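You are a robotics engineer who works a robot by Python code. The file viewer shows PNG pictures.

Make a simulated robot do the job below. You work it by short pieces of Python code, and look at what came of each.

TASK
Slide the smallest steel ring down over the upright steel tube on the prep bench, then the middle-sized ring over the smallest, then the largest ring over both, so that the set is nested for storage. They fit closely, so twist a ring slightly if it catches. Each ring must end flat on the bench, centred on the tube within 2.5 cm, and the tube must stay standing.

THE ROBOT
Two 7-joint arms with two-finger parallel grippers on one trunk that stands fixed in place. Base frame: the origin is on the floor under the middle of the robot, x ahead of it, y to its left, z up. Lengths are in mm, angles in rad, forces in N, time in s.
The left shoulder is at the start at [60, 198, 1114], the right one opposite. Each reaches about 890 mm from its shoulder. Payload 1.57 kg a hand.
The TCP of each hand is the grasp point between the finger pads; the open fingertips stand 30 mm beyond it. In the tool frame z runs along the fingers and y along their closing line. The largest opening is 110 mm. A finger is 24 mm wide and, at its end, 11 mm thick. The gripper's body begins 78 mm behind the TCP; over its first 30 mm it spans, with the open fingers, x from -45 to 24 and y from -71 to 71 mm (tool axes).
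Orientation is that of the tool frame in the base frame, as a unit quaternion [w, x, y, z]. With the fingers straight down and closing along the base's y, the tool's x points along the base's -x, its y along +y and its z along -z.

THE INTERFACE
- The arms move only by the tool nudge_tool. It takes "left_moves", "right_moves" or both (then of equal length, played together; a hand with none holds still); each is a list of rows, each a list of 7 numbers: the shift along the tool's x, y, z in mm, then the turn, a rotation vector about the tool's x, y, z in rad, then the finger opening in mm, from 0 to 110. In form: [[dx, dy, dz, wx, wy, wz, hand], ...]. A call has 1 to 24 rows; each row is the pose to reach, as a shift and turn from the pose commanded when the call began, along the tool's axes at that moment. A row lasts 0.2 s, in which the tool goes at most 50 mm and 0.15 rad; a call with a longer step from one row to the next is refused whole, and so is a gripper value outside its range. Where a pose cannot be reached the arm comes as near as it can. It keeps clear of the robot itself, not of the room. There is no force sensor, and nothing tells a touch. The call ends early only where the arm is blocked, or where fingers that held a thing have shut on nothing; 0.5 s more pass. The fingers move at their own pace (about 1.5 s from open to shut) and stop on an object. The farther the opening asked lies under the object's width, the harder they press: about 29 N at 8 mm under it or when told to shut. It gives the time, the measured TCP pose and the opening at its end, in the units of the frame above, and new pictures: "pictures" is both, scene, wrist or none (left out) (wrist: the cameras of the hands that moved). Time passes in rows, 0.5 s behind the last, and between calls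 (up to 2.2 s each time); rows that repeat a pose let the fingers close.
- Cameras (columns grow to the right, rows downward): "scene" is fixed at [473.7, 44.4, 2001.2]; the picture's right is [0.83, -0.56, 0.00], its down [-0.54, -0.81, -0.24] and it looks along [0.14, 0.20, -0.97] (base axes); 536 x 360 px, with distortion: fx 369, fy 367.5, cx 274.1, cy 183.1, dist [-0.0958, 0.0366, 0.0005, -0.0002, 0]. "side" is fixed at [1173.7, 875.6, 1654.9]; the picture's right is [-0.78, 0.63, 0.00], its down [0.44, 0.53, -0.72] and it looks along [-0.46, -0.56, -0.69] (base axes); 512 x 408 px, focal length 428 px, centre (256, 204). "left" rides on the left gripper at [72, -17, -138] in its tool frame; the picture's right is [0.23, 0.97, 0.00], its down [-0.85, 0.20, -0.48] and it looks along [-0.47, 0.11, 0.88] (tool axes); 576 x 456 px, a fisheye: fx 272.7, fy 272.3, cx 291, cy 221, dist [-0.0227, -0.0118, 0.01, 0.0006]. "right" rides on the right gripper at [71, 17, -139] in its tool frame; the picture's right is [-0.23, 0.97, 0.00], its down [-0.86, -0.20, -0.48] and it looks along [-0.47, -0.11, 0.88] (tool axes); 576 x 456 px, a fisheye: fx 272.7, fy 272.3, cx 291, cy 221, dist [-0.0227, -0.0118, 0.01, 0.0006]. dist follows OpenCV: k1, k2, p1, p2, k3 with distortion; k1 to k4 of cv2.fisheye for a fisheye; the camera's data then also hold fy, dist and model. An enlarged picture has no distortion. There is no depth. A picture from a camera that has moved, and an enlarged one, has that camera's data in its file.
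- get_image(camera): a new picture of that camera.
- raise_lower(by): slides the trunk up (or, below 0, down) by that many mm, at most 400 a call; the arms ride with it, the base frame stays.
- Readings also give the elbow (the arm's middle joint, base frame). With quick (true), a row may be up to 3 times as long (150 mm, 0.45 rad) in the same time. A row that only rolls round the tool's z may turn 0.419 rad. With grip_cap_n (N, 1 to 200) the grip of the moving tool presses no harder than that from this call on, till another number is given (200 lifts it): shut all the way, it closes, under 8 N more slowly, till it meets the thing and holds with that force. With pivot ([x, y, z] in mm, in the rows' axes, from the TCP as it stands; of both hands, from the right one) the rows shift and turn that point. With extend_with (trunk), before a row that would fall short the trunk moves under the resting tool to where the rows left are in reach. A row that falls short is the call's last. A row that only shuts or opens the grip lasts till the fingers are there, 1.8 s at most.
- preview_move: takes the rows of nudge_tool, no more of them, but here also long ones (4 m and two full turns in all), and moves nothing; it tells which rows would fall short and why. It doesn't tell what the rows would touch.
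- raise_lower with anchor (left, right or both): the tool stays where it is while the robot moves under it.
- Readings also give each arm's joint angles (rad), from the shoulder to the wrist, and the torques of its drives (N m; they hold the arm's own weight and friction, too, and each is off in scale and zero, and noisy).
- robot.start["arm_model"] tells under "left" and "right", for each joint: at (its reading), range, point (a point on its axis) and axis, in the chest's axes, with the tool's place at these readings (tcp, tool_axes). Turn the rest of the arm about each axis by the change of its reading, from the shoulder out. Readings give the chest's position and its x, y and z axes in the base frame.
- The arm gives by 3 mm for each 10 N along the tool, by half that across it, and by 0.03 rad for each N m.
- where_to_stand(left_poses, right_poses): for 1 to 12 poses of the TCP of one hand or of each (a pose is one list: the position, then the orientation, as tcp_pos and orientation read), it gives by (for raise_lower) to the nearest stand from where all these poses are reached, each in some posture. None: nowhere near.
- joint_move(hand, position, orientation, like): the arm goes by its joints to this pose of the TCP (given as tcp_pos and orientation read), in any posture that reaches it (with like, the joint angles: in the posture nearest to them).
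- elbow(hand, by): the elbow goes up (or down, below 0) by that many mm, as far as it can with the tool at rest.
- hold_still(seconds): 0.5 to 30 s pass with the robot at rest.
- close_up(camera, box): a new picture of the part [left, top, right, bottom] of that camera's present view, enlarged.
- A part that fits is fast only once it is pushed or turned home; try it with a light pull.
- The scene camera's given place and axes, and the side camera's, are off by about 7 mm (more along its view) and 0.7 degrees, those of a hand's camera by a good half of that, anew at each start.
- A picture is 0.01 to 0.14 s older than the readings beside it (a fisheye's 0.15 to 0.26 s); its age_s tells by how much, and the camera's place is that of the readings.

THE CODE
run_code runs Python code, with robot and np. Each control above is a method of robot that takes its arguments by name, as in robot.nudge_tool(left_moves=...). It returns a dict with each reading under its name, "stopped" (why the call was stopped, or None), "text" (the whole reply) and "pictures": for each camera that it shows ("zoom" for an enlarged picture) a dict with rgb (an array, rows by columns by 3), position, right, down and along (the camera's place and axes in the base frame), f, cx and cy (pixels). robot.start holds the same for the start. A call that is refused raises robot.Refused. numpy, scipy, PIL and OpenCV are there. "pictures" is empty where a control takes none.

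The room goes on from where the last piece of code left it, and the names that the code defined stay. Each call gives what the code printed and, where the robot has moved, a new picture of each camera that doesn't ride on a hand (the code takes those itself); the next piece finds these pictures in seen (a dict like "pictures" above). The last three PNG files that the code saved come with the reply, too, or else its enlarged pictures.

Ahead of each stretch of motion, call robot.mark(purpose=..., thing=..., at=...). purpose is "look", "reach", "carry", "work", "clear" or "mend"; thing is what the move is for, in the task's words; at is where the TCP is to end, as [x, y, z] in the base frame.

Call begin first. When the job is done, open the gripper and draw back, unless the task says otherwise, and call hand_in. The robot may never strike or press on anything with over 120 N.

Request:
begin()

```text
The code runs in /workdir/runs/start0.
time: 0.0
left_tcp_pos: [479.0, 374.1, 1130.1]
left_orientation: [0.0, 0.0, 1.0, 0.001]
left_width: 110.0
left_joint angles: [-0.218, 0.183, -0.459, 1.492, -0.262, 1.407, -0.199]
left_joint torques: [-3.6, -8.5, 1.89, -7.8, 0.0, 0.05, -0.01]
left_elbow: [146.8, 294.3, 1392.9]
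right_tcp_pos: [520.1, -88.2, 1130.5]
right_orientation: [0.0, 0.0, 1.0, 0.001]
right_width: 110.0
right_joint angles: [-0.766, 0.49, -0.52, 1.4, -0.101, 1.408, 0.307]
right_joint torques: [-5.39, -11.16, 2.01, -7.34, 0.04, 0.05, 0.04]
right_elbow: [195.8, -186.5, 1394.5]
trunk travel left (down, up): [-562.0, 28.0]
chest position: [1.8, 0.4, 1114.0]
chest axes: [[1.0, 0.0002, -0.0017], [-0.0002, 1.0, -0.0007], [0.0017, 0.0007, 1.0]]
at 0 s; pictures: scene, side
```

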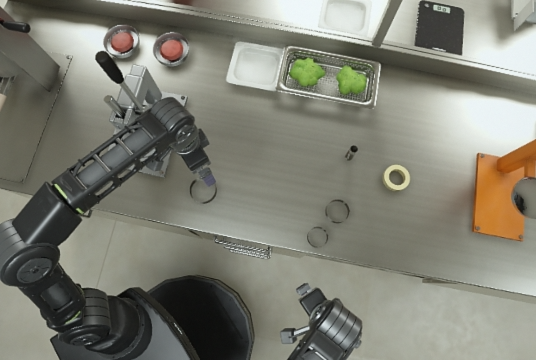

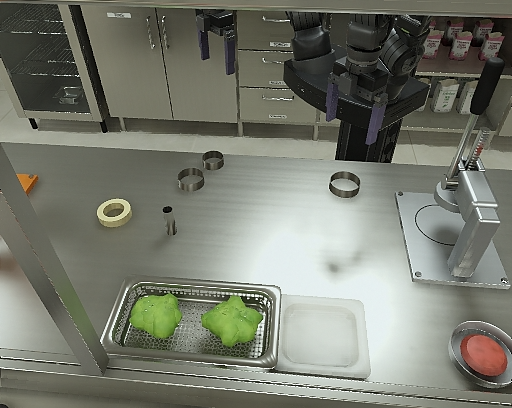

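```python
from PIL import Image
import cv2
print(robot.start.keys())
print(robot.start['arm_model'])
for k,v in robot.start['pictures'].items():
    print(k,{a:b for a,b in v.items() if a!='rgb'})
z1=robot.close_up(camera='scene',box=[290,130,410,260])
z2=robot.close_up(camera='side',box=[140,135,250,245])
z3=robot.close_up(camera='side',box=[315,155,375,215])
for z in (z1,z2,z3):
    p=z['pictures']['zoom']; print(p['rgb'].shape,{a:b for a,b in p.items() if a!='rgb'})
```

```text
dict_keys(['stopped', 'text', 'time', 'left_tcp_pos', 'left_orientation', 'left_width', 'left_joint angles', 'left_joint torques', 'left_elbow', 'right_tcp_pos', 'right_orientation', 'right_width', 'right_joint angles', 'right_joint torques', 'right_elbow', 'trunk travel left (down, up)', 'chest position', 'chest axes', 'pictures', 'arm_model'])
{'left': {'at': [-0.21782, 0.18361, -0.45937, 1.49226, -0.26267, 1.40656, -0.19844], 'range': [[-2.25147, 2.25147], [-1.46608, 2.05949], [-2.56563, 2.56563], [0.03491, 2.56563], [-2.86234, 2.86234], [-1.41372, 1.41372], [-3.00197, 3.00197]], 'point': [[58.4, 142.8, -150.1], [58.2, 197.7, 0.5], [74.5, 225.3, 87.1], [147.1, 296.1, 280.8], [254.5, 327.3, 297.9], [474.9, 371.6, 261.2], [475.1, 371.7, 191.2]], 'axis': [[-0.0016, 0.3423, 0.9396], [0.2166, 0.9174, -0.3338], [-0.1767, -0.2994, -0.9376], [-0.2316, 0.9385, -0.2561], [-0.9675, -0.1948, 0.161], [-0.1974, 0.9803, 0.0002], [-0.0024, -0.0007, 1.0]], 'slides': [False, False, False, False, False, False, False], 'tcp': [475.5, 371.8, 18.2], 'tool_axes': [[-1.0, -0.0002, -0.0024], [-0.0002, 1.0, 0.0007], [0.0024, 0.0007, -1.0]]}, 'right': {'at': [-0.76585, 0.48956, -0.52046, 1.40045, -0.10071, 1.40935, 0.30648], 'range': [[-2.25147, 2.25147], [-1.46608, 2.05949], [-2.56563, 2.56563], [0.03491, 2.56563],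 [-2.86234, 2.86234], [-1.41372, 1.41372], [-3.00197, 3.00197]], 'point': [[58.4, -144.1, -150.3], [58.2, -199.2, 0.2], [89.3, -198.9, 87.2], [194.4, -187.4, 278.5], [301.9, -157.2, 297.0], [516.3, -89.2, 261.0], [516.5, -89.2, 191.0]], 'axis': [[0.0016, 0.3436, -0.9391], [-0.6936, 0.6769, 0.2465], [0.3374, 0.0029, 0.9414], [-0.2853, 0.9533, 0.0993], [0.9413, 0.2982, -0.1582], [-0.302, 0.9533, -0.0001], [0.0026, 0.0008, -1.0]], 'slides': [False, False, False, False, False, False, False], 'tcp': [516.9, -89.1, 18.0], 'tool_axes': [[-1.0, -0.0003, -0.0026], [-0.0003, 1.0, 0.0007], [0.0026, 0.0008, -1.0]]}}
scene {'position': array([ 473.7,   44.4, 2001.2]), 'right': array([ 0.8307, -0.5567,  0.    ]), 'down': array([-0.5398, -0.8055, -0.2443]), 'along': array([ 0.136 ,  0.2029, -0.9697]), 'f': 369.0, 'cx': 274.1, 'cy': 183.1, 'fy': 367.5, 'dist': array([-0.0958,  0.0366,  0.0005, -0.0002,  0.    ]), 'model': 'radial', 'age_s': 0.034}
right {'position': array([ 449.1,  -72.2, 1269.9]), 'right': array([ 2.269e-01,  9.740e-01, -5.000e-04]), 'down': array([ 0.8554, -0.1991,  0.4783]), 'along': array([ 0.4657, -0.1089, -0.8782]), 'f': 272.7, 'cx': 291.0, 'cy': 221.0, 'fy': 272.3, 'dist': array([-0.0227, -0.0118,  0.01  ,  0.0006]), 'model': 'fisheye', 'age_s': 0.193}
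left {'position': array([ 408.8,  355.7, 1269.8]), 'right': array([-0.2286,  0.9736, -0.0013]), 'down': array([0.8551, 0.2014, 0.4777]), 'along': array([ 0.4654,  0.1081, -0.8785]), 'f': 272.7, 'cx': 291.0, 'cy': 221.0, 'fy': 272.3, 'dist': array([-0.0227, -0.0118,  0.01  ,  0.0006]), 'model': 'fisheye', 'age_s': 0.18}
side {'position': array([1173.7,  875.6, 1654.9]), 'right': array([-0.7751,  0.6318,  0.    ]), 'down': array([ 0.4352,  0.5339, -0.7249]), 'along': array([-0.458 , -0.5619, -0.6889]), 'f': 427.7, 'cx': 256.0, 'cy': 204.0, 'age_s': 0.015}
(357, 536, 3) {'position': array([ 473.7,   44.4, 2001.2]), 'right': array([ 0.8307, -0.5567,  0.    ]), 'down': array([-0.5398, -0.8055, -0.2443]), 'along': array([ 0.136 ,  0.2029, -0.9697]), 'f': 994.0, 'cx': 60.4, 'cy': 145.9, 'age_s': 0.034}
(408, 512, 3) {'position': array([1173.7,  875.6, 1654.9]), 'right': array([-0.7751,  0.6318,  0.    ]), 'down': array([ 0.4352,  0.5339, -0.7249]), 'along': array([-0.458 , -0.5619, -0.6889]), 'f': 1586.2, 'cx': 482.3, 'cy': 255.9, 'age_s': 0.015}
(408, 512, 3) {'position': array([1173.7,  875.6, 1654.9]), 'right': array([-0.7751,  0.6318,  0.    ]), 'down': array([ 0.4352,  0.5339, -0.7249]), 'along': array([-0.458 , -0.5619, -0.6889]), 'f': 2908.0, 'cx': -349.2, 'cy': 333.2, 'age_s': 0.015}
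at 0 s; pictures: 002_zoom.png, 003_zoom.png, 004_zoom.png
```

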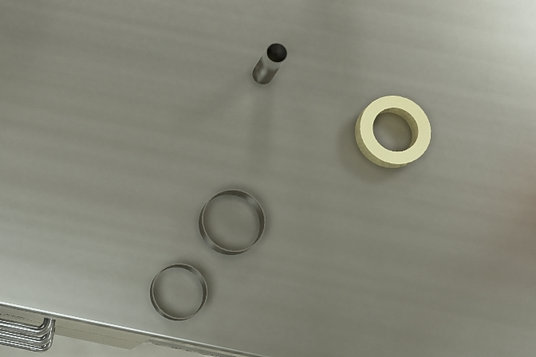

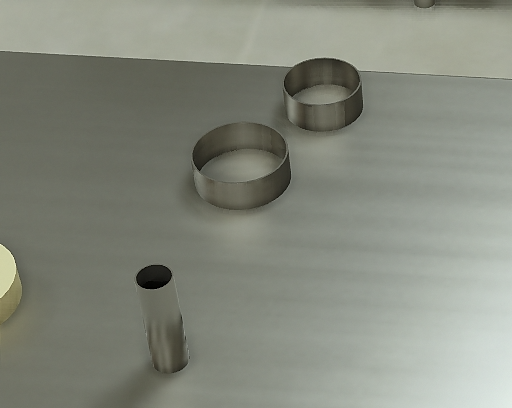

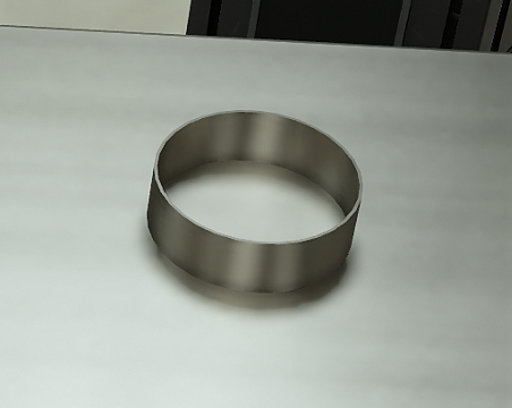

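```python
def save(p,name,s=1):
    im=Image.fromarray(p['rgb'].astype(np.uint8))
    if s!=1: im=im.resize((int(im.width*s),int(im.height*s)),Image.LANCZOS)
    im.save(name)
L0=robot.get_image(camera='left')['pictures']['left']
R0=robot.get_image(camera='right')['pictures']['right']
save(L0,'L0.png',2);save(R0,'R0.png',2)
save(robot.start['pictures']['scene'],'S0.png',2)
```

```text
at 0 s; pictures: L0.png, R0.png, S0.png
```

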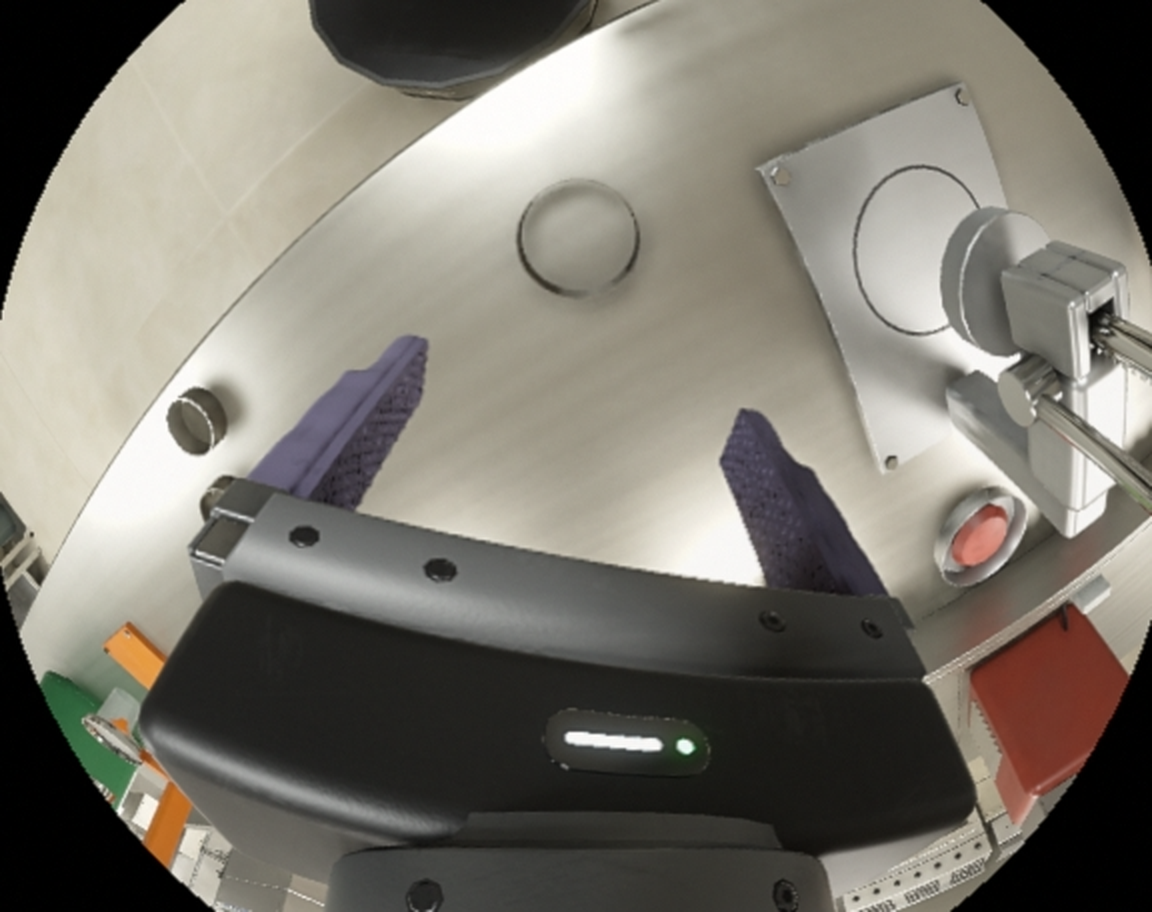

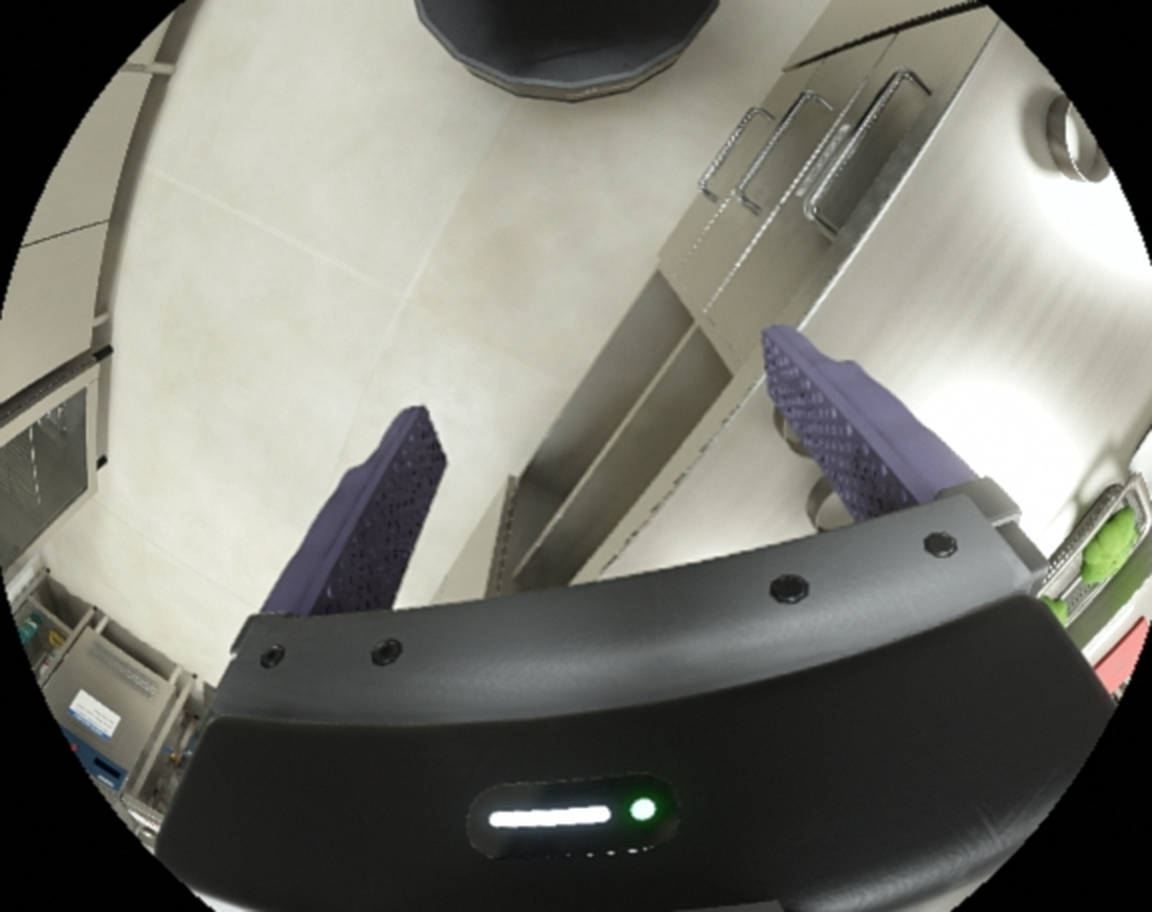

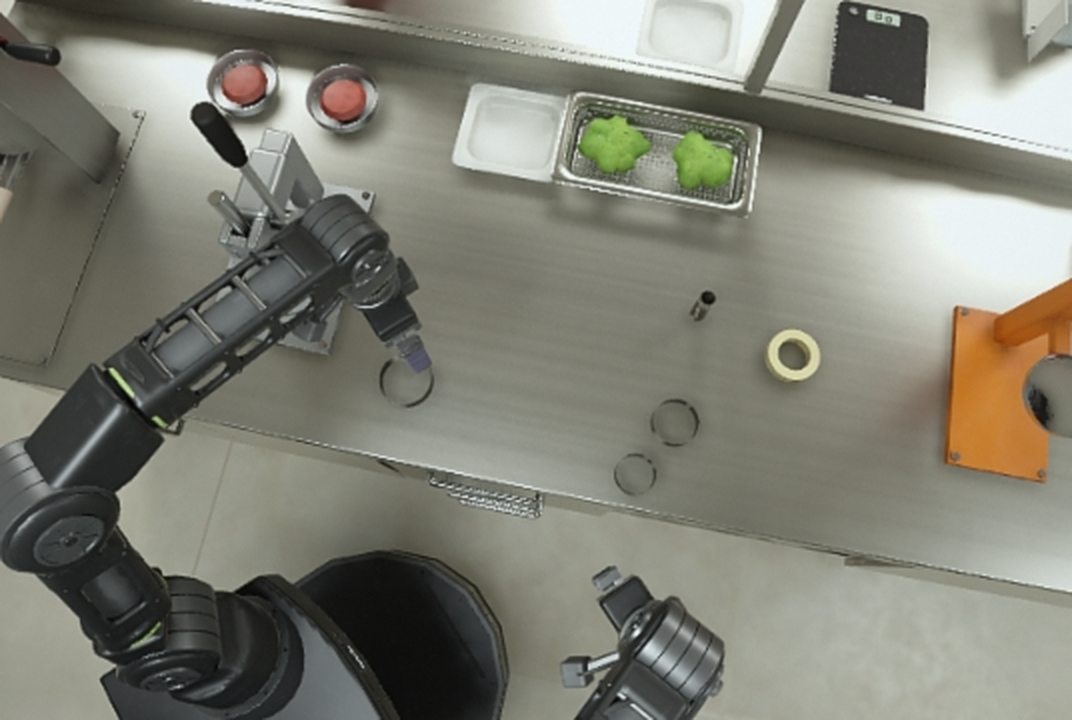

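```python
def zoom(cam,box): return robot.close_up(camera=cam,box=[int(round(b)) for b in box])['pictures']['zoom']
def ray(p,u,v):
    x=(u-p['cx'])/p['f']; y=(v-p['cy'])/p.get('fy',p['f'])
    m=p.get('model')
    if m is not None:
        K=np.array([[p['f'],0,p['cx']],[0,p['fy'],p['cy']],[0,0,1.]])
        pts=np.array([[[u,v]]],float)
        if m=='fisheye': x,y=cv2.fisheye.undistortPoints(pts,K,np.array(p['dist'],float))[0,0]
        else: x,y=cv2.undistortPoints(pts,K,np.array(p['dist'],float))[0,0]
    d=x*np.array(p['right'])+y*np.array(p['down'])+np.array(p['along'])
    return np.array(p['position'],float),d/np.linalg.norm(d)
def proj(p,P):
    P=np.atleast_2d(np.array(P,float))-p['position']
    X=P@p['right'];Y=P@p['down'];Z=P@p['along']
    m=p.get('model')
    if m=='fisheye':
        r=np.hypot(X,Y);th=np.arctan2(r,Z);k=p['dist']
        td=th*(1+k[0]*th**2+k[1]*th**4+k[2]*th**6+k[3]*th**8)
        x=X/r*td;y=Y/r*td
    else:
        x=X/Z;y=Y/Z
        if m is not None:
            k1,k2,p1,p2,k3=p['dist'];r2=x*x+y*y;s=1+k1*r2+k2*r2**2+k3*r2**3
            x,y=x*s+2*p1*x*y+p2*(r2+2*x*x),y*s+p1*(r2+2*y*y)+2*p2*x*y
    return np.stack([p['cx']+p['f']*x,p['cy']+p.get('fy',p['f'])*y],1)
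def tri(rs):
    A=np.zeros((3,3));b=np.zeros(3)
    for o,d in rs:
        M=np.eye(3)-np.outer(d,d);A+=M;b+=M@o
    P=np.linalg.solve(A,b)
    return P,[np.linalg.norm(np.cross(P-o,d)) for o,d in rs]
def onz(p,u,v,z):
    o,d=ray(p,u,v);return o+d*(z-o[2])/d[2]
a=z1['pictures']['zoom'];b=z2['pictures']['zoom'];c=z3['pictures']['zoom']
np.set_printoptions(precision=2,suppress=True,linewidth=150)
print('tube top',tri([ray(a,277,52),ray(b,154,277)]))
print('tube base',tri([ray(a,262,74),ray(b,171,361)]))
print('mid',tri([ray(a,235.5,219.5),ray(b,241,152.5)]))
print('small',tri([ray(a,181,292),ray(b,322.5,81),ray(L0,96,212)]))
print('large',tri([ray(robot.start['pictures']['scene'],203,190),ray(c,258,177),ray(L0,289,119)]))
Z={}
Z['sc_small']=zoom('scene',[295,220,340,255])
Z['sc_mid']=zoom('scene',[315,195,360,230])
Z['sc_tube']=zoom('scene',[330,137,375,169])
Z['sc_large']=zoom('scene',[180,172,226,208])
Z['si_small']=zoom('side',[190,142,235,178])
Z['si_mid']=zoom('side',[168,161,213,197])
Z['si_tube']=zoom('side',[145,200,195,240])
Z['si_large']=c
Z['l_large']=zoom('left',[240,80,340,160])
Z['l_small']=zoom('left',[60,180,140,244])
Z['r_large']=zoom('right',[505,35,575,100])
def mont(ps,name,cols=2):
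    h=max(p.shape[0] for p in ps);w=max(p.shape[1] for p in ps)
    rows=(len(ps)+cols-1)//cols
    M=np.zeros((h*rows,w*cols,3),np.uint8)
    for i,p in enumerate(ps): M[(i//cols)*h:(i//cols)*h+p.shape[0],(i%cols)*w:(i%cols)*w+p.shape[1]]=p
    Image.fromarray(M).save(name);print(name,'cell',w,h)
mont([Z[k]['rgb'] for k in ['sc_small','sc_mid','sc_tube','sc_large']],'m1.png')
mont([Z[k]['rgb'] for k in ['si_small','si_mid','si_tube','si_large']],'m2.png')
mont([Z[k]['rgb'] for k in ['l_large','l_small','r_large']],'m3.png')
```

```text
tube top (array([881.89, 211.37, 971.17]), [np.float64(8.777278219734097), np.float64(8.777278219733981)])
tube base (array([881.13, 211.65, 894.82]), [np.float64(9.419721158644528), np.float64(9.419721158644464)])
mid (array([745.99,  88.99, 920.4 ]), [np.float64(8.477512590461265), np.float64(8.477512590461147)])
small (array([652.16,  58.49, 921.84]), [np.float64(10.232292655345622), np.float64(9.160144174965257), np.float64(2.4556245066034426)])
large (array([445.58, 364.03, 927.07]), [np.float64(11.661399446523205), np.float64(7.0381008051401155), np.float64(5.099010090423542)])
m1.png cell 536 357
m2.png cell 512 408
m3.png cell 576 576
at 0 s; pictures: m1.png, m2.png, m3.png
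```

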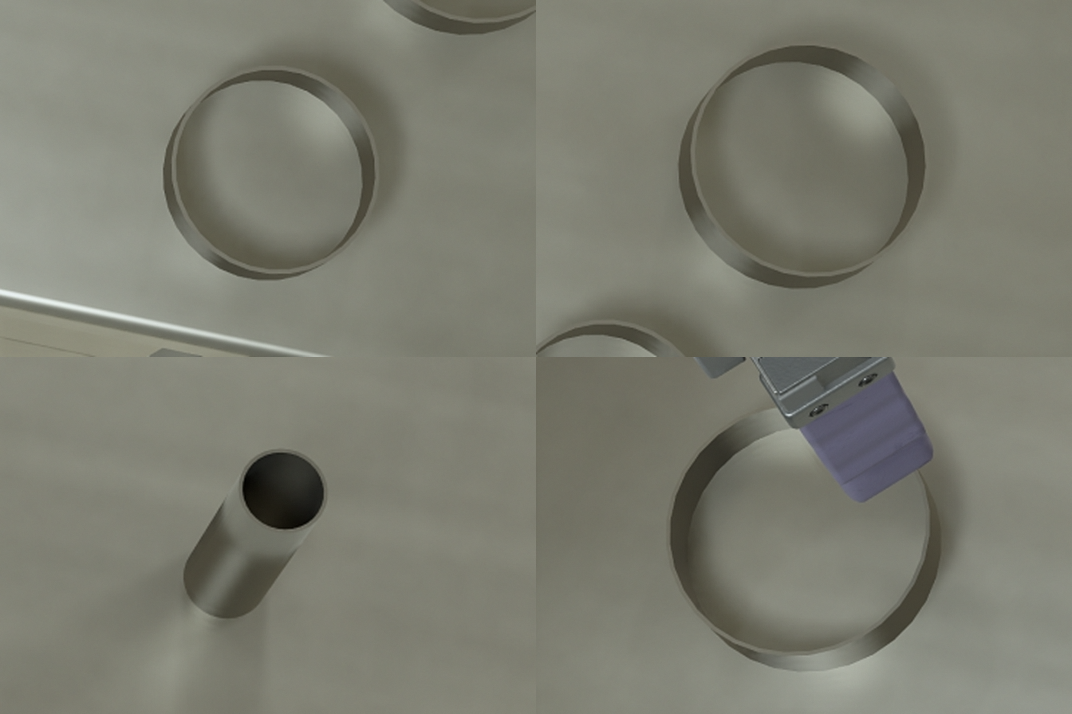

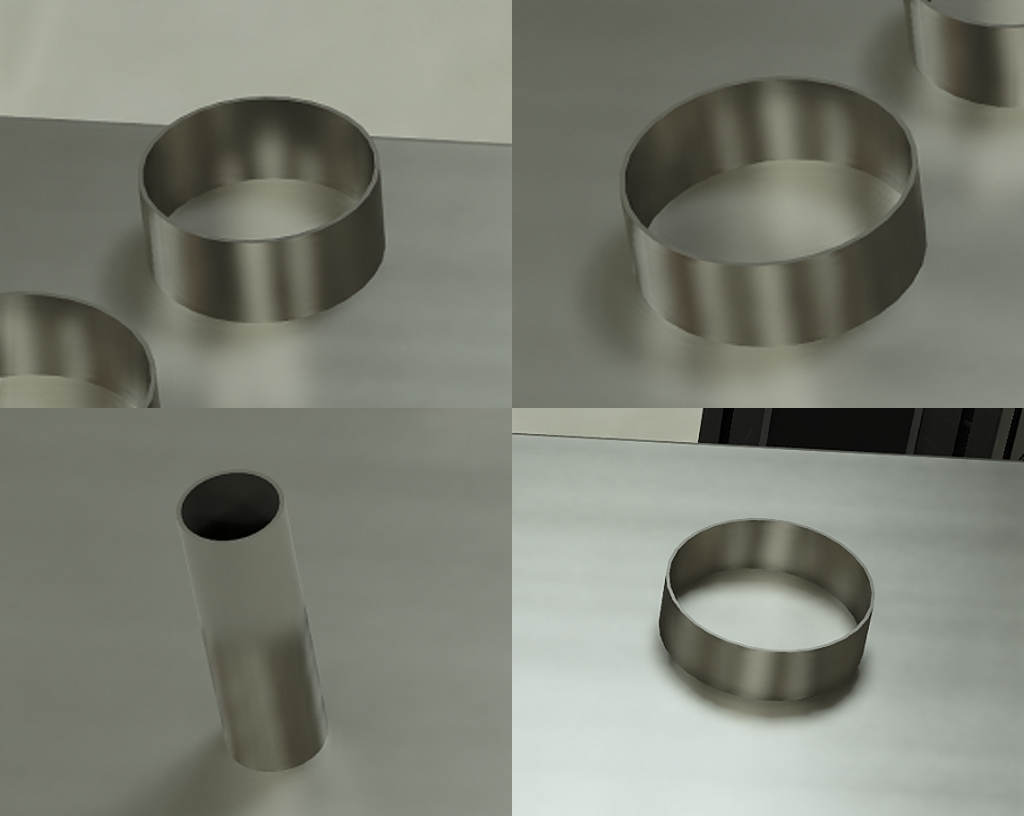

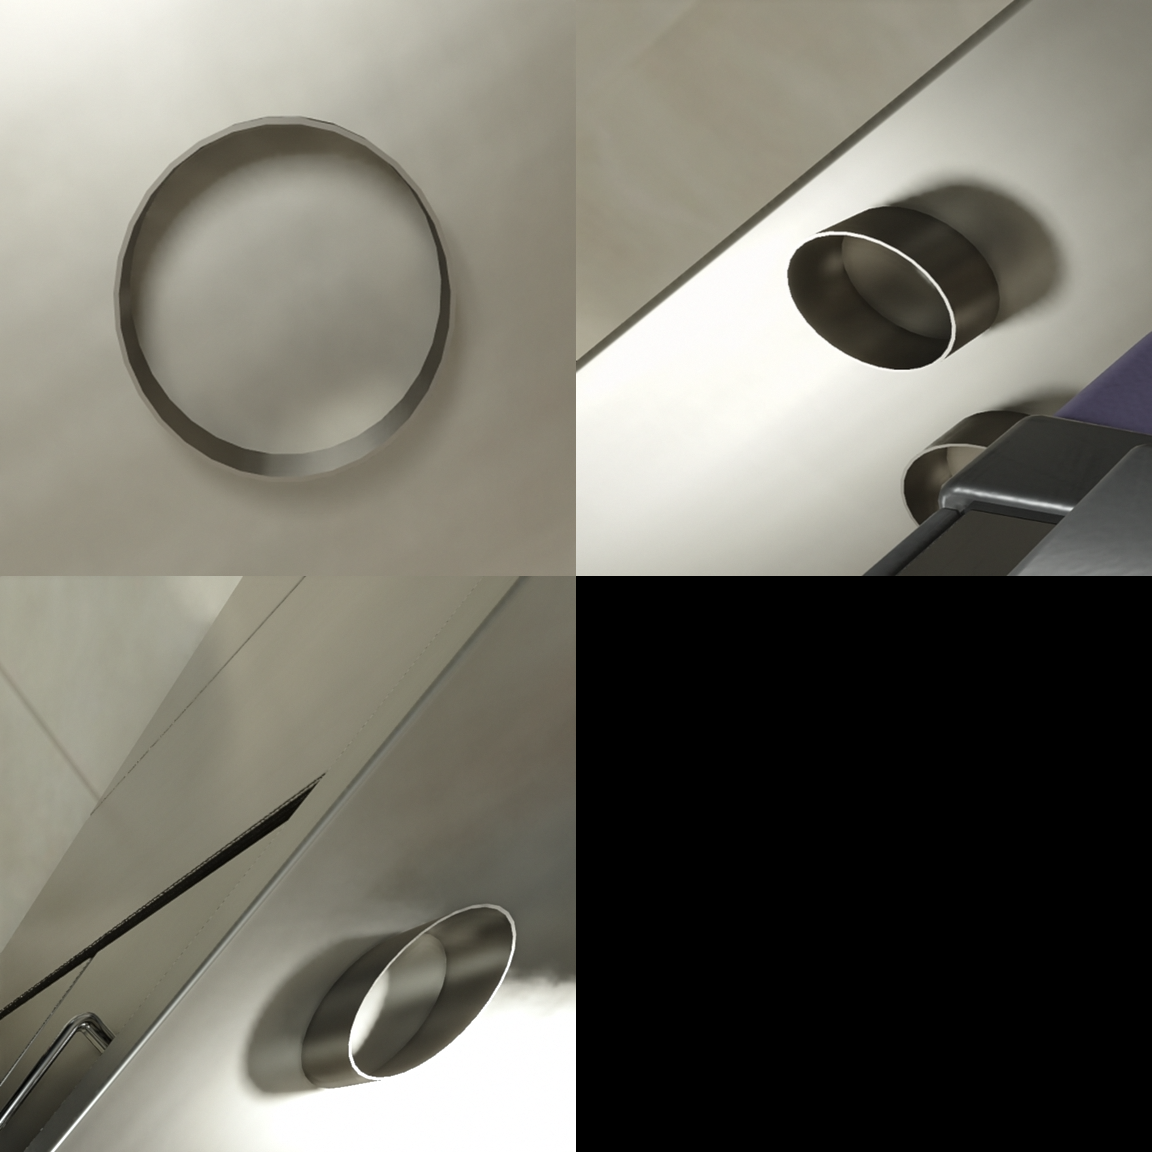

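```python
for k,p in Z.items(): print(k,p['rgb'].shape,{a:b for a,b in p.items() if a!='rgb'})
from scipy.spatial.transform import Rotation as Rot, Slerp
from scipy.optimize import least_squares
def Rtool(yaw,tilt):
    # fingers tilted forward (tilt from vertical) toward heading yaw
    R0_=np.array([[-1,0,0],[0,1,0],[0,0,-1.]]).T
    return Rot.from_euler('z',yaw).as_matrix()@Rot.from_euler('y',-tilt).as_matrix()@R0_
def quat(R):
    q=Rot.from_matrix(R).as_quat();return [float(q[3]),float(q[0]),float(q[1]),float(q[2])]
def Rq(q): return Rot.from_quat([q[1],q[2],q[3],q[0]]).as_matrix()
print(Rtool(0,1))
AM=robot.start['arm_model']
def fk(h,q,allp=False):
    m=AM[h];T=np.eye(4);pts=[]
    for i in range(7):
        a=np.array(m['axis'][i]);a/=np.linalg.norm(a);p=np.array(m['point'][i])
        pts.append((T@np.r_[p,1])[:3])
        R=Rot.from_rotvec(a*(q[i]-m['at'][i])).as_matrix()
        A=np.eye(4);A[:3,:3]=R;A[:3,3]=p-R@p
        T=T@A
    P=(T@np.r_[m['tcp'],1])[:3];R=T[:3,:3]@np.array(m['tool_axes']).T
    return (P,R,pts) if allp else (P,R)
m=AM['left'];P=np.array(m['point'])
print(np.linalg.norm(P[3]-P[1]),np.linalg.norm(P[5]-P[3]),np.linalg.norm(P[5]-m['tcp']))
for t in (30,40,50,55,60,65,70,80):
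    for h,yaw in (('left',0),('right',0.46)):
        r=robot.where_to_stand(**{h+'_poses':[[872,211,z]+quat(Rtool(yaw,np.radians(t))) for z in (925,1020)]})
        print(t,h,r['text'][:200])
```

```text
sc_small (357, 536, 3) {'position': array([ 473.7,   44.4, 2001.2]), 'right': array([ 0.83, -0.56,  0.  ]), 'down': array([-0.54, -0.81, -0.24]), 'along': array([ 0.14,  0.2 , -0.97]), 'f': 3716.6, 'cx': -171.3, 'cy': -374.2, 'age_s': 0.034}
sc_mid (357, 536, 3) {'position': array([ 473.7,   44.4, 2001.2]), 'right': array([ 0.83, -0.56,  0.  ]), 'down': array([-0.54, -0.81, -0.24]), 'along': array([ 0.14,  0.2 , -0.97]), 'f': 3725.8, 'cx': -375.8, 'cy': -120.9, 'age_s': 0.034}
sc_tube (357, 536, 3) {'position': array([ 473.7,   44.4, 2001.2]), 'right': array([ 0.83, -0.56,  0.  ]), 'down': array([-0.54, -0.81, -0.24]), 'along': array([ 0.14,  0.2 , -0.97]), 'f': 4045.4, 'cx': -597.2, 'cy': 512.4, 'age_s': 0.034}
sc_large (357, 536, 3) {'position': array([ 473.7,   44.4, 2001.2]), 'right': array([ 0.83, -0.56,  0.  ]), 'down': array([-0.54, -0.81, -0.24]), 'along': array([ 0.14,  0.2 , -0.97]), 'f': 3627.2, 'cx': 970.1, 'cy': 109.8, 'age_s': 0.034}
si_small (408, 512, 3) {'position': array([1173.7,  875.6, 1654.9]), 'right': array([-0.78,  0.63,  0.  ]), 'down': array([ 0.44,  0.53, -0.72]), 'along': array([-0.46, -0.56, -0.69]), 'f': 4846.7, 'cx': 749.0, 'cy': 702.7, 'age_s': 0.015}
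si_mid (408, 512, 3) {'position': array([1173.7,  875.6, 1654.9]), 'right': array([-0.78,  0.63,  0.  ]), 'down': array([ 0.44,  0.53, -0.72]), 'along': array([-0.46, -0.56, -0.69]), 'f': 4846.7, 'cx': 998.3, 'cy': 487.3, 'age_s': 0.015}
si_tube (408, 512, 3) {'position': array([1173.7,  875.6, 1654.9]), 'right': array([-0.78,  0.63,  0.  ]), 'down': array([ 0.44,  0.53, -0.72]), 'along': array([-0.46, -0.56, -0.69]), 'f': 4362.1, 'cx': 1133.2, 'cy': 40.8, 'age_s': 0.015}
si_large (408, 512, 3) {'position': array([1173.7,  875.6, 1654.9]), 'right': array([-0.78,  0.63,  0.  ]), 'down': array([ 0.44,  0.53, -0.72]), 'along': array([-0.46, -0.56, -0.69]), 'f': 2908.0, 'cx': -349.2, 'cy': 333.2, 'age_s': 0.015}
l_large (576, 576, 3) {'position': array([ 408.8,  355.7, 1269.8]), 'right': array([-0.23,  0.97, -0.  ]), 'down': array([0.86, 0.2 , 0.48]), 'along': array([ 0.47,  0.11, -0.88]), 'f': 1395.3, 'cx': 293.6, 'cy': 853.6, 'age_s': 0.18}
l_small (576, 576, 3) {'position': array([ 408.8,  355.7, 1269.8]), 'right': array([-0.23,  0.97, -0.  ]), 'down': array([0.86, 0.2 , 0.48]), 'along': array([ 0.47,  0.11, -0.88]), 'f': 1027.6, 'cx': 1217.9, 'cy': 335.9, 'age_s': 0.18}
r_large (576, 576, 3) {'position': array([ 449.1,  -72.2, 1269.9]), 'right': array([ 0.23,  0.97, -0.  ]), 'down': array([ 0.86, -0.2 ,  0.48]), 'along': array([ 0.47, -0.11, -0.88]), 'f': 385.2, 'cx': -250.3, 'cy': 825.9, 'age_s': 0.193}
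[[-0.54  0.    0.84]
 [ 0.    1.    0.  ]
 [-0.84  0.   -0.54]]
310.0868587992726 336.9528898822504 243.00082304387365
30 left by: None
30 right by: None
40 left by: None
40 right by: None
50 left by: None
50 right by: None
55 left by: None
55 right by: None
60 left by: 0.0
60 right by: None
65 left by: 0.0
65 right by: None
70 left by: 0.0
70 right by: None
80 left by: -100.0
80 right by: None
at 0 s; pictures: scene, side
```

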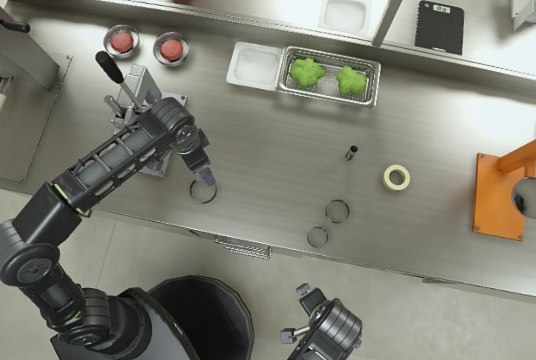

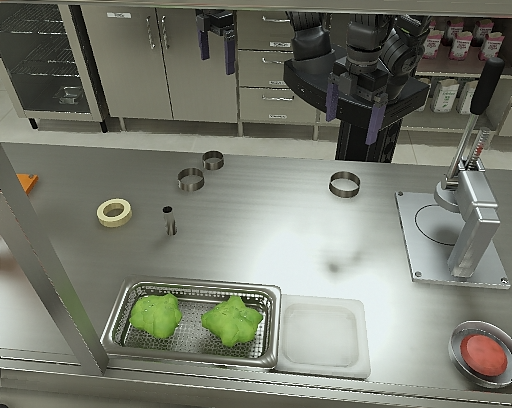

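```python
CH=np.array(robot.start['chest position']);CA=np.array(robot.start['chest axes']).T
def fkb(q,h='left',allp=False):
    P,R,pts=fk(h,q,True)
    return (CH+CA@P,CA@R,[CH+CA@p for p in pts]) if allp else (CH+CA@P,CA@R)
q0=np.array(robot.start['left_joint angles'])
print(fkb(q0))
for q4 in (0.035,0.1,0.2,0.3,0.5,0.7):
    q=q0.copy();q[3]=q4;P,R,pts=fkb(q,allp=True);print(q4,np.linalg.norm(pts[5]-pts[1]))
rng=np.array(AM['left']['range'])
def ik(P,R,qi,w=0.5):
    def f(q):
        p,r=fkb(q);return np.r_[p-P,300*Rot.from_matrix(r@R.T).as_rotvec(),w*(q-qi)]
    s=least_squares(f,np.clip(qi,rng[:,0]+1e-3,rng[:,1]-1e-3),bounds=(rng[:,0],rng[:,1]))
    return s.x,np.linalg.norm(s.fun[:6])
Pc=np.array(robot.start['left_tcp_pos']);Rc=Rq(robot.start['left_orientation'])
def row(P,R,w,Pc,Rc):
    return [float(x) for x in np.r_[Rc.T@(np.array(P)-Pc),Rot.from_matrix(Rc.T@R).as_rotvec(),w]]
for t in (45,50,53,56,60):
    R=Rtool(0,np.radians(t))
    for z in (1020,925):
        print(t,z,ik(np.array([868,211,z]),R,q0))
    print(robot.preview_move(left_moves=[row([700,150,1020],R,110,Pc,Rc),row([868,211,1020],R,110,Pc,Rc),row([868,211,925],R,110,Pc,Rc)])['text'])
h1=zoom('scene',[270,275,375,360]);h2=zoom('side',[180,0,280,80]);h3=zoom('side',[300,40,420,150])
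save(h1,'h1.png',1.5);save(h2,'h2.png',1.5);save(h3,'h3.png',1.5)
```

```text
(array([ 477.28,  372.04, 1131.49]), array([[-1.,  0.,  0.],
       [ 0.,  1., -0.],
       [-0., -0., -1.]]))
0.035 644.1751435950233
0.1 645.8104332576387
0.2 646.9963268709525
0.3 646.5678572536777
0.5 640.8761873581952
0.7 628.7925949046164
45 1020 (array([-0.09,  1.2 , -0.28,  0.5 , -0.09,  0.67,  0.  ]), np.float64(0.007505994476759008))
45 925 (array([-0.05,  1.3 , -0.28,  0.58, -0.1 ,  0.48,  0.01]), np.float64(0.0047809792389280435))
every row is in reach
50 1020 (array([-0.13,  1.1 , -0.3 ,  0.75, -0.11,  0.44,  0.02]), np.float64(0.0024212628012078978))
50 925 (array([-0.08,  1.23, -0.3 ,  0.77, -0.1 ,  0.28,  0.02]), np.float64(0.002333012294491218))
every row is in reach
53 1020 (array([-0.14,  1.06, -0.31,  0.84, -0.11,  0.33,  0.03]), np.float64(0.0018296714075896608))
53 925 (array([-0.09,  1.21, -0.31,  0.85, -0.09,  0.17,  0.03]), np.float64(0.0020579550964918082))
every row is in reach
56 1020 (array([-0.16,  1.04, -0.33,  0.92, -0.1 ,  0.22,  0.04]), np.float64(0.0017390992755170356))
56 925 (array([-0.1 ,  1.19, -0.33,  0.91, -0.07,  0.07,  0.02]), np.float64(0.0020785436826972637))
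every row is in reach
60 1020 (array([-0.17,  1.02, -0.36,  1.01, -0.08,  0.09,  0.03]), np.float64(0.0019343706558451537))
60 925 (array([-0.1 ,  1.18, -0.33,  0.98, -0.04, -0.06, -0.01]), np.float64(0.002254792401591327))
every row is in reach
at 0 s; pictures: scene, side, h1.png, h2.png, h3.png
```

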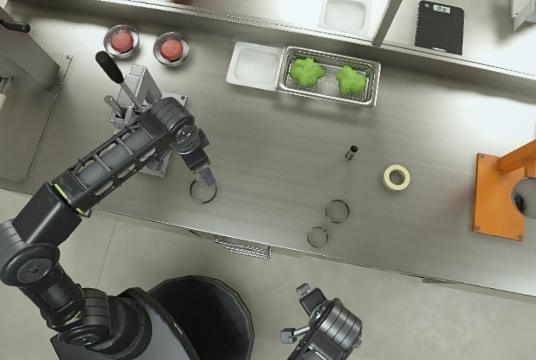

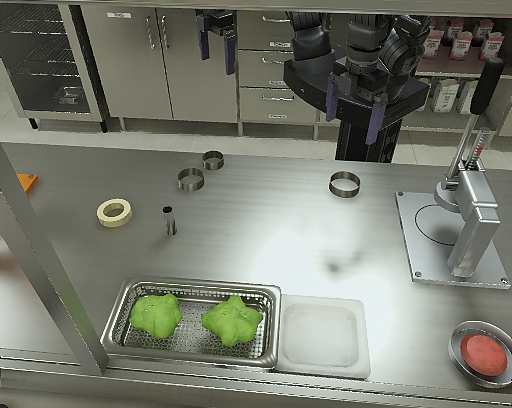

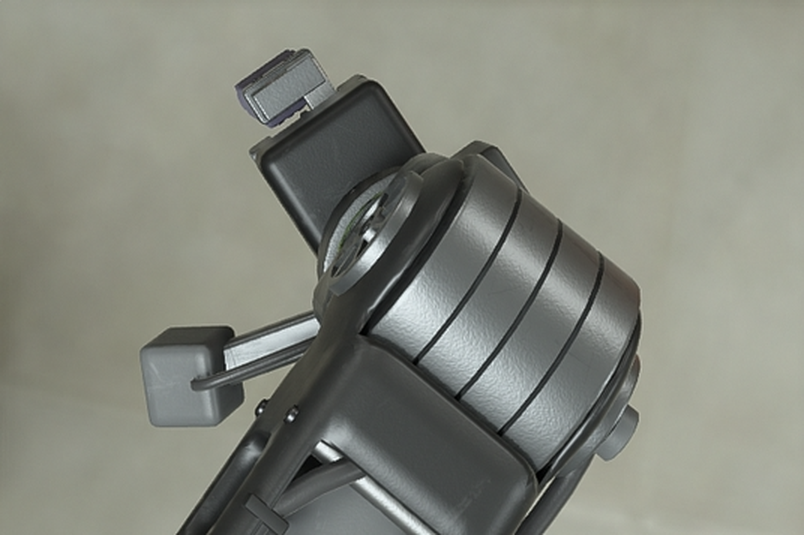

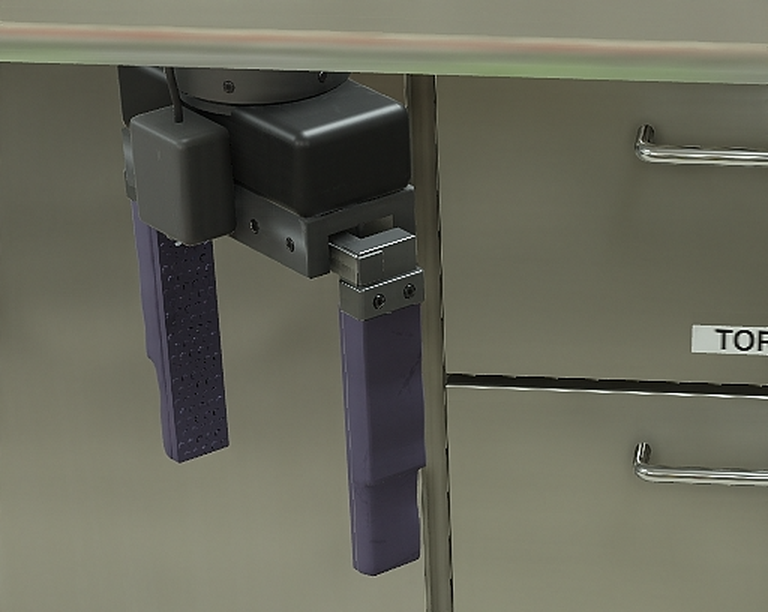

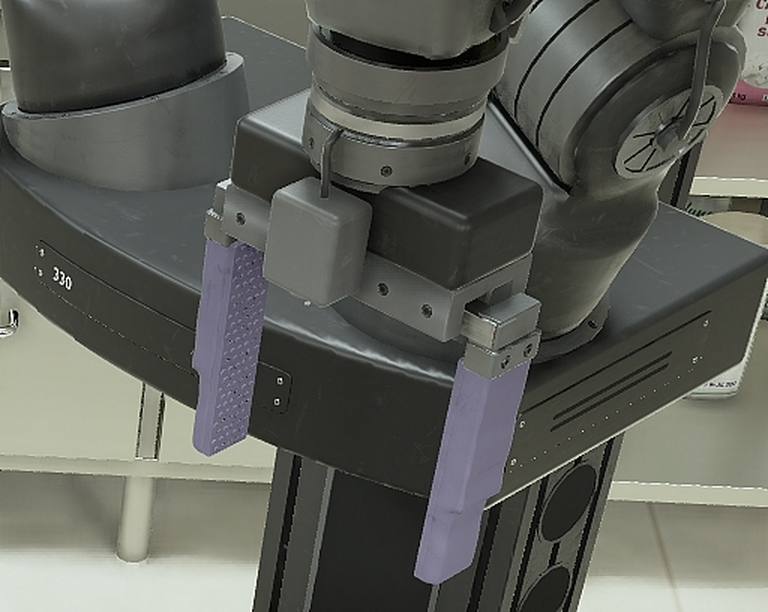

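```python
from scipy.ndimage import gaussian_filter, map_coordinates
from scipy.optimize import minimize
TH=np.linspace(0,2*np.pi,180,endpoint=False)
def circ(c,r,th=TH,N=None):
    E=np.stack([np.cos(th),np.sin(th),0*th],1)
    if N is not None: E=E@N.T
    return np.array(c,float)+r*E
def curves(p,x,y,zt,r,w,h,parts='oibB',N=None):
    n=np.array([0,0,1.]) if N is None else N[:,2]
    c=np.array([x,y,zt]);out=[]
    E=circ([0,0,0],1,N=N);cam=p['position']
    if 'o' in parts: out.append((c+r*E,np.ones(len(TH),bool)))
    if 'i' in parts: out.append((c+(r-w)*E,np.ones(len(TH),bool)))
    if 'b' in parts:
        P=c-h*n+r*E;out.append((P,((cam-P)*E).sum(1)>0))
    if 'B' in parts:
        P=c-h*n+(r-w)*E;d=cam-P;Q=P+d*(h/(d@n))[:,None];out.append((P,np.linalg.norm(Q-c,axis=1)<r-w))
    return out
def grads(p,s):
    g=np.log(p['rgb'].astype(float).mean(2)+20)
    return gaussian_filter(g,s,order=(0,1)),gaussian_filter(g,s,order=(1,0))
def score(p,G,cs,mask=None):
    t=0
    for P,vis in cs:
        uv=proj(p,P);T=np.roll(uv,-1,0)-np.roll(uv,1,0);T/=np.linalg.norm(T,axis=1)[:,None]
        gx=map_coordinates(G[0],[uv[:,1],uv[:,0]],order=1);gy=map_coordinates(G[1],[uv[:,1],uv[:,0]],order=1)
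        v=np.sqrt(np.abs(gx*T[:,1]-gy*T[:,0])+1e-4)*vis
        if mask is not None: v=v*map_coordinates(mask,[uv[:,1],uv[:,0]],order=1)
        t+=v.sum()
    return t
def fitring(p,v0,free,parts='oibB',sig=(3,1.5,0.9),mask=None,N=None):
    v=np.array(v0,float)
    for s in sig:
        G=grads(p,s)
        def f(u):
            vv=v.copy();vv[free]=u;return -score(p,G,curves(p,*vv,parts=parts,N=N),mask)
        for rep in range(2):
            u0=v[free];sim=np.vstack([u0,u0+np.eye(len(u0))*0.3*s])
            v[free]=minimize(f,u0,method='Nelder-Mead',options=dict(initial_simplex=sim,xatol=0.01,fatol=1e-3,maxiter=1500)).x
    return v
def draw(p,css,s=1):
    im=cv2.resize(p['rgb'].astype(np.uint8),None,fx=s,fy=s,interpolation=cv2.INTER_CUBIC).copy()
    for cs in css:
        for (P,vis),col in zip(cs,[(255,0,0),(0,255,0),(0,128,255),(255,255,0)]):
            for u,v in proj(p,P)[vis][::3]:
                u=int(round((u+.5)*s-.5));v=int(round((v+.5)*s-.5))
                if 0<=u<im.shape[1] and 0<=v<im.shape[0]: cv2.circle(im,(u,v),1 if s>1 else 0,col,-1)
    return im
init={'sc_small':(276,169.5,30),'sc_mid':(274.5,160,35),'sc_large':(263,174,40),'si_small':(259.5,168,30),'si_mid':(257.5,170,35),'si_large':(258,176,40),'l_large':(285,300,40),'l_small':(297,301,30),'r_large':(429,418,40)}
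F={}
for k,(u,v,r) in init.items():
    p=Z[k];P=onz(p,u,v,923)
    v=fitring(p,[P[0],P[1],923,r,1.3,27],[0,1,3,5],sig=(3,1.5))
    v=fitring(p,v,[0,1,3,4,5],sig=(0.9,));F[k]=v;print(k,v)
for k,(u,v) in {'sc_tube':(283,133),'si_tube':(230,98)}.items():
    p=Z[k];P=onz(p,u,v,971)
    v=fitring(p,[P[0],P[1],971,12,1.1,76],[0,1,3,5],sig=(3,1.5))
    v=fitring(p,v,[0,1,3,4,5],sig=(0.9,));F[k]=v;print(k,v)
D=lambda k:draw(Z[k],[curves(Z[k],*F[k])])
mont([D(k) for k in ['sc_small','sc_mid','sc_tube','sc_large']],'m1.png')
mont([D(k) for k in ['si_small','si_mid','si_tube','si_large']],'m2.png')
mont([D(k) for k in ['l_large','l_small','r_large']],'m3.png')
```

```text
sc_small [641.95  64.27 923.    29.95   1.26  25.67]
sc_mid [736.1   94.32 923.    34.93   1.27  25.49]
sc_large [434.69 374.83 923.    40.15   1.31  24.16]
si_small [659.7   52.46 923.    29.9    1.26  24.94]
si_mid [753.64  83.68 923.    34.88   1.27  24.95]
si_large [448.65 358.89 923.    39.21   0.    33.28]
l_large [452.29 363.23 923.    39.87   1.3   24.44]
l_small [659.28  55.18 923.    28.45   0.02  26.8 ]
r_large [441.1  382.38 923.    40.79   0.01  25.67]
sc_tube [873.34 215.63 971.    10.85  -0.    79.34]
si_tube [887.9  204.04 971.    12.03   1.16  75.29]
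m1.png cell 536 357
m2.png cell 512 408
m3.png cell 576 576
at 0 s; pictures: m1.png, m2.png, m3.png
```

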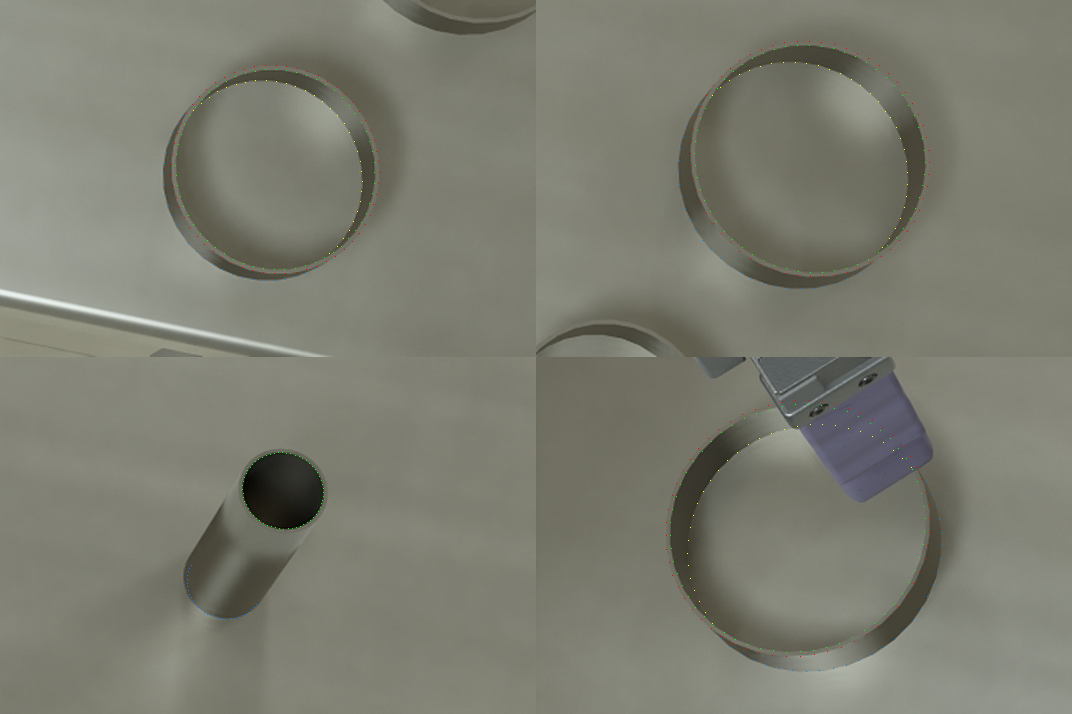

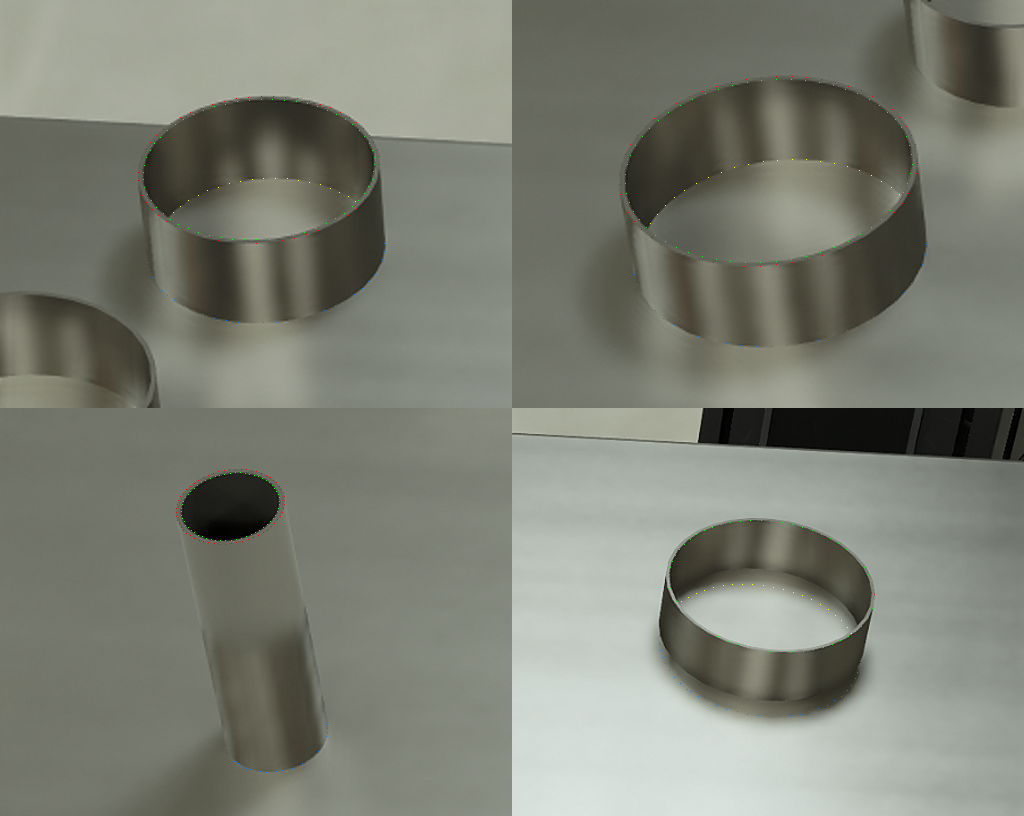

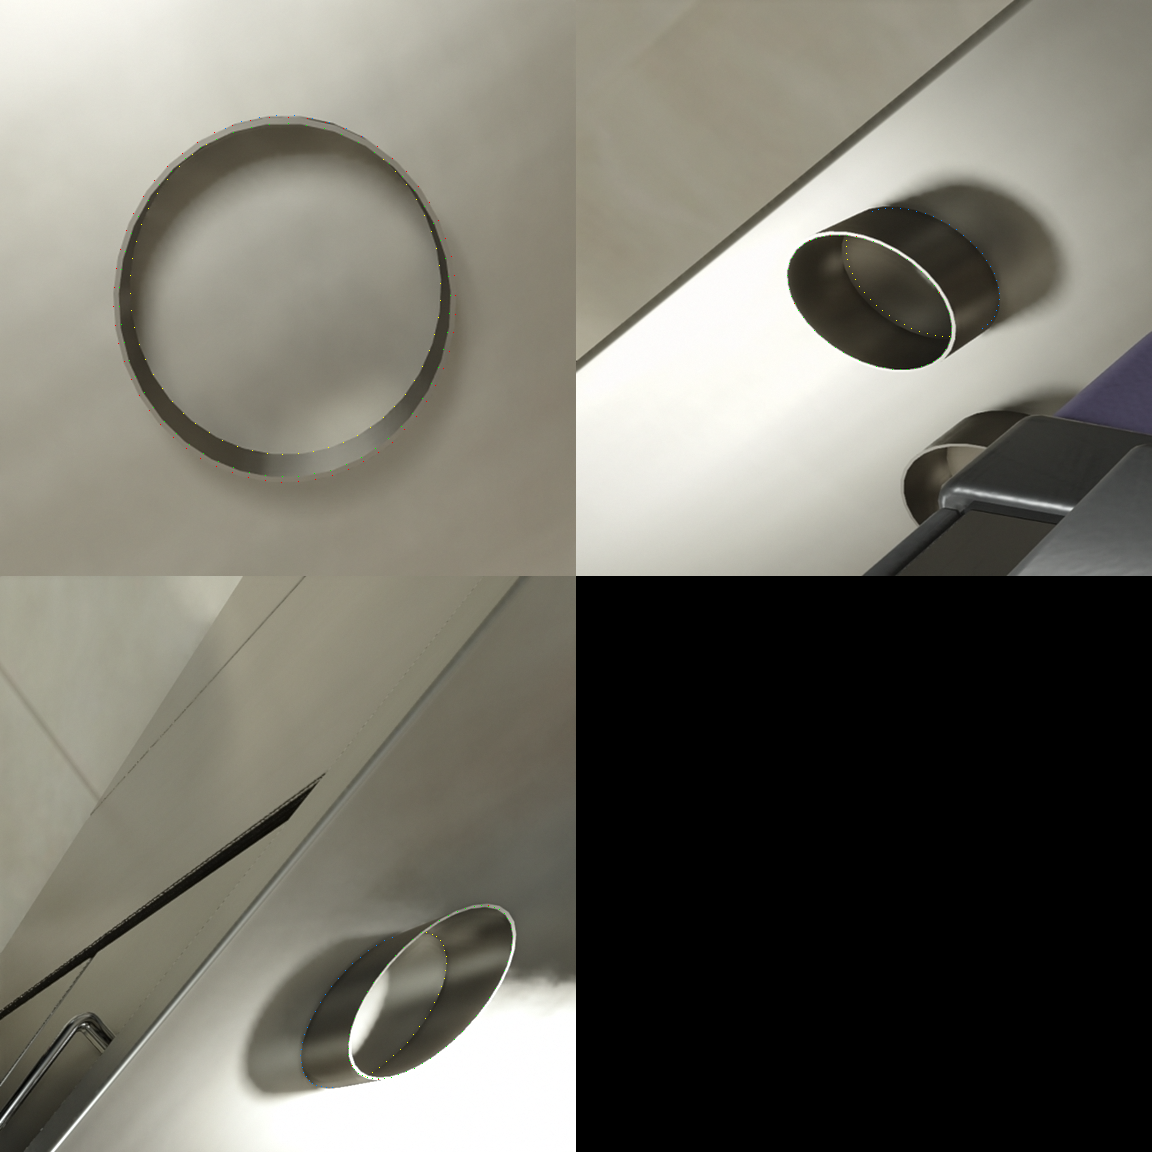

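```python
f1=zoom('left',[170,150,240,220]);f2=zoom('left',[345,190,415,260])
def tips(st,h='left',w=None):
    P=np.array(st[h+'_tcp_pos']);R=Rq(st[h+'_orientation']);w=st[h+'_width'] if w is None else w
    return np.array([P+R@np.array([sx*12,sy*(w/2+t),30]) for sy in(-1,1) for sx in (-1,1) for t in (0,11)])
def dots(p,P,s=1):
    im=cv2.resize(p['rgb'].astype(np.uint8),None,fx=s,fy=s,interpolation=cv2.INTER_CUBIC).copy()
    for u,v in proj(p,P): cv2.circle(im,(int(round(u*s)),int(round(v*s))),2,(255,0,0),-1)
    return im
T=tips(robot.start)
mont([dots(f1,T),dots(f2,T)],'m1.png')
g1=zoom('side',[320,95,400,155]);g2=zoom('side',[192,40,245,82])
mont([dots(g1,T),dots(g2,tips(robot.start,'right')),dots(Z['sc_large'],T)],'m2.png')
print(proj(f1,T)[:4],proj(f2,T)[4:])
```

```text
m1.png cell 576 576
m2.png cell 536 408
[[374.69 378.05]
 [259.1  353.56]
 [398.92 138.77]
 [275.96 111.05]] [[137.26 296.68]
 [240.48 318.54]
 [227.52  81.64]
 [336.4  106.19]]
at 0 s; pictures: m1.png, m2.png
```

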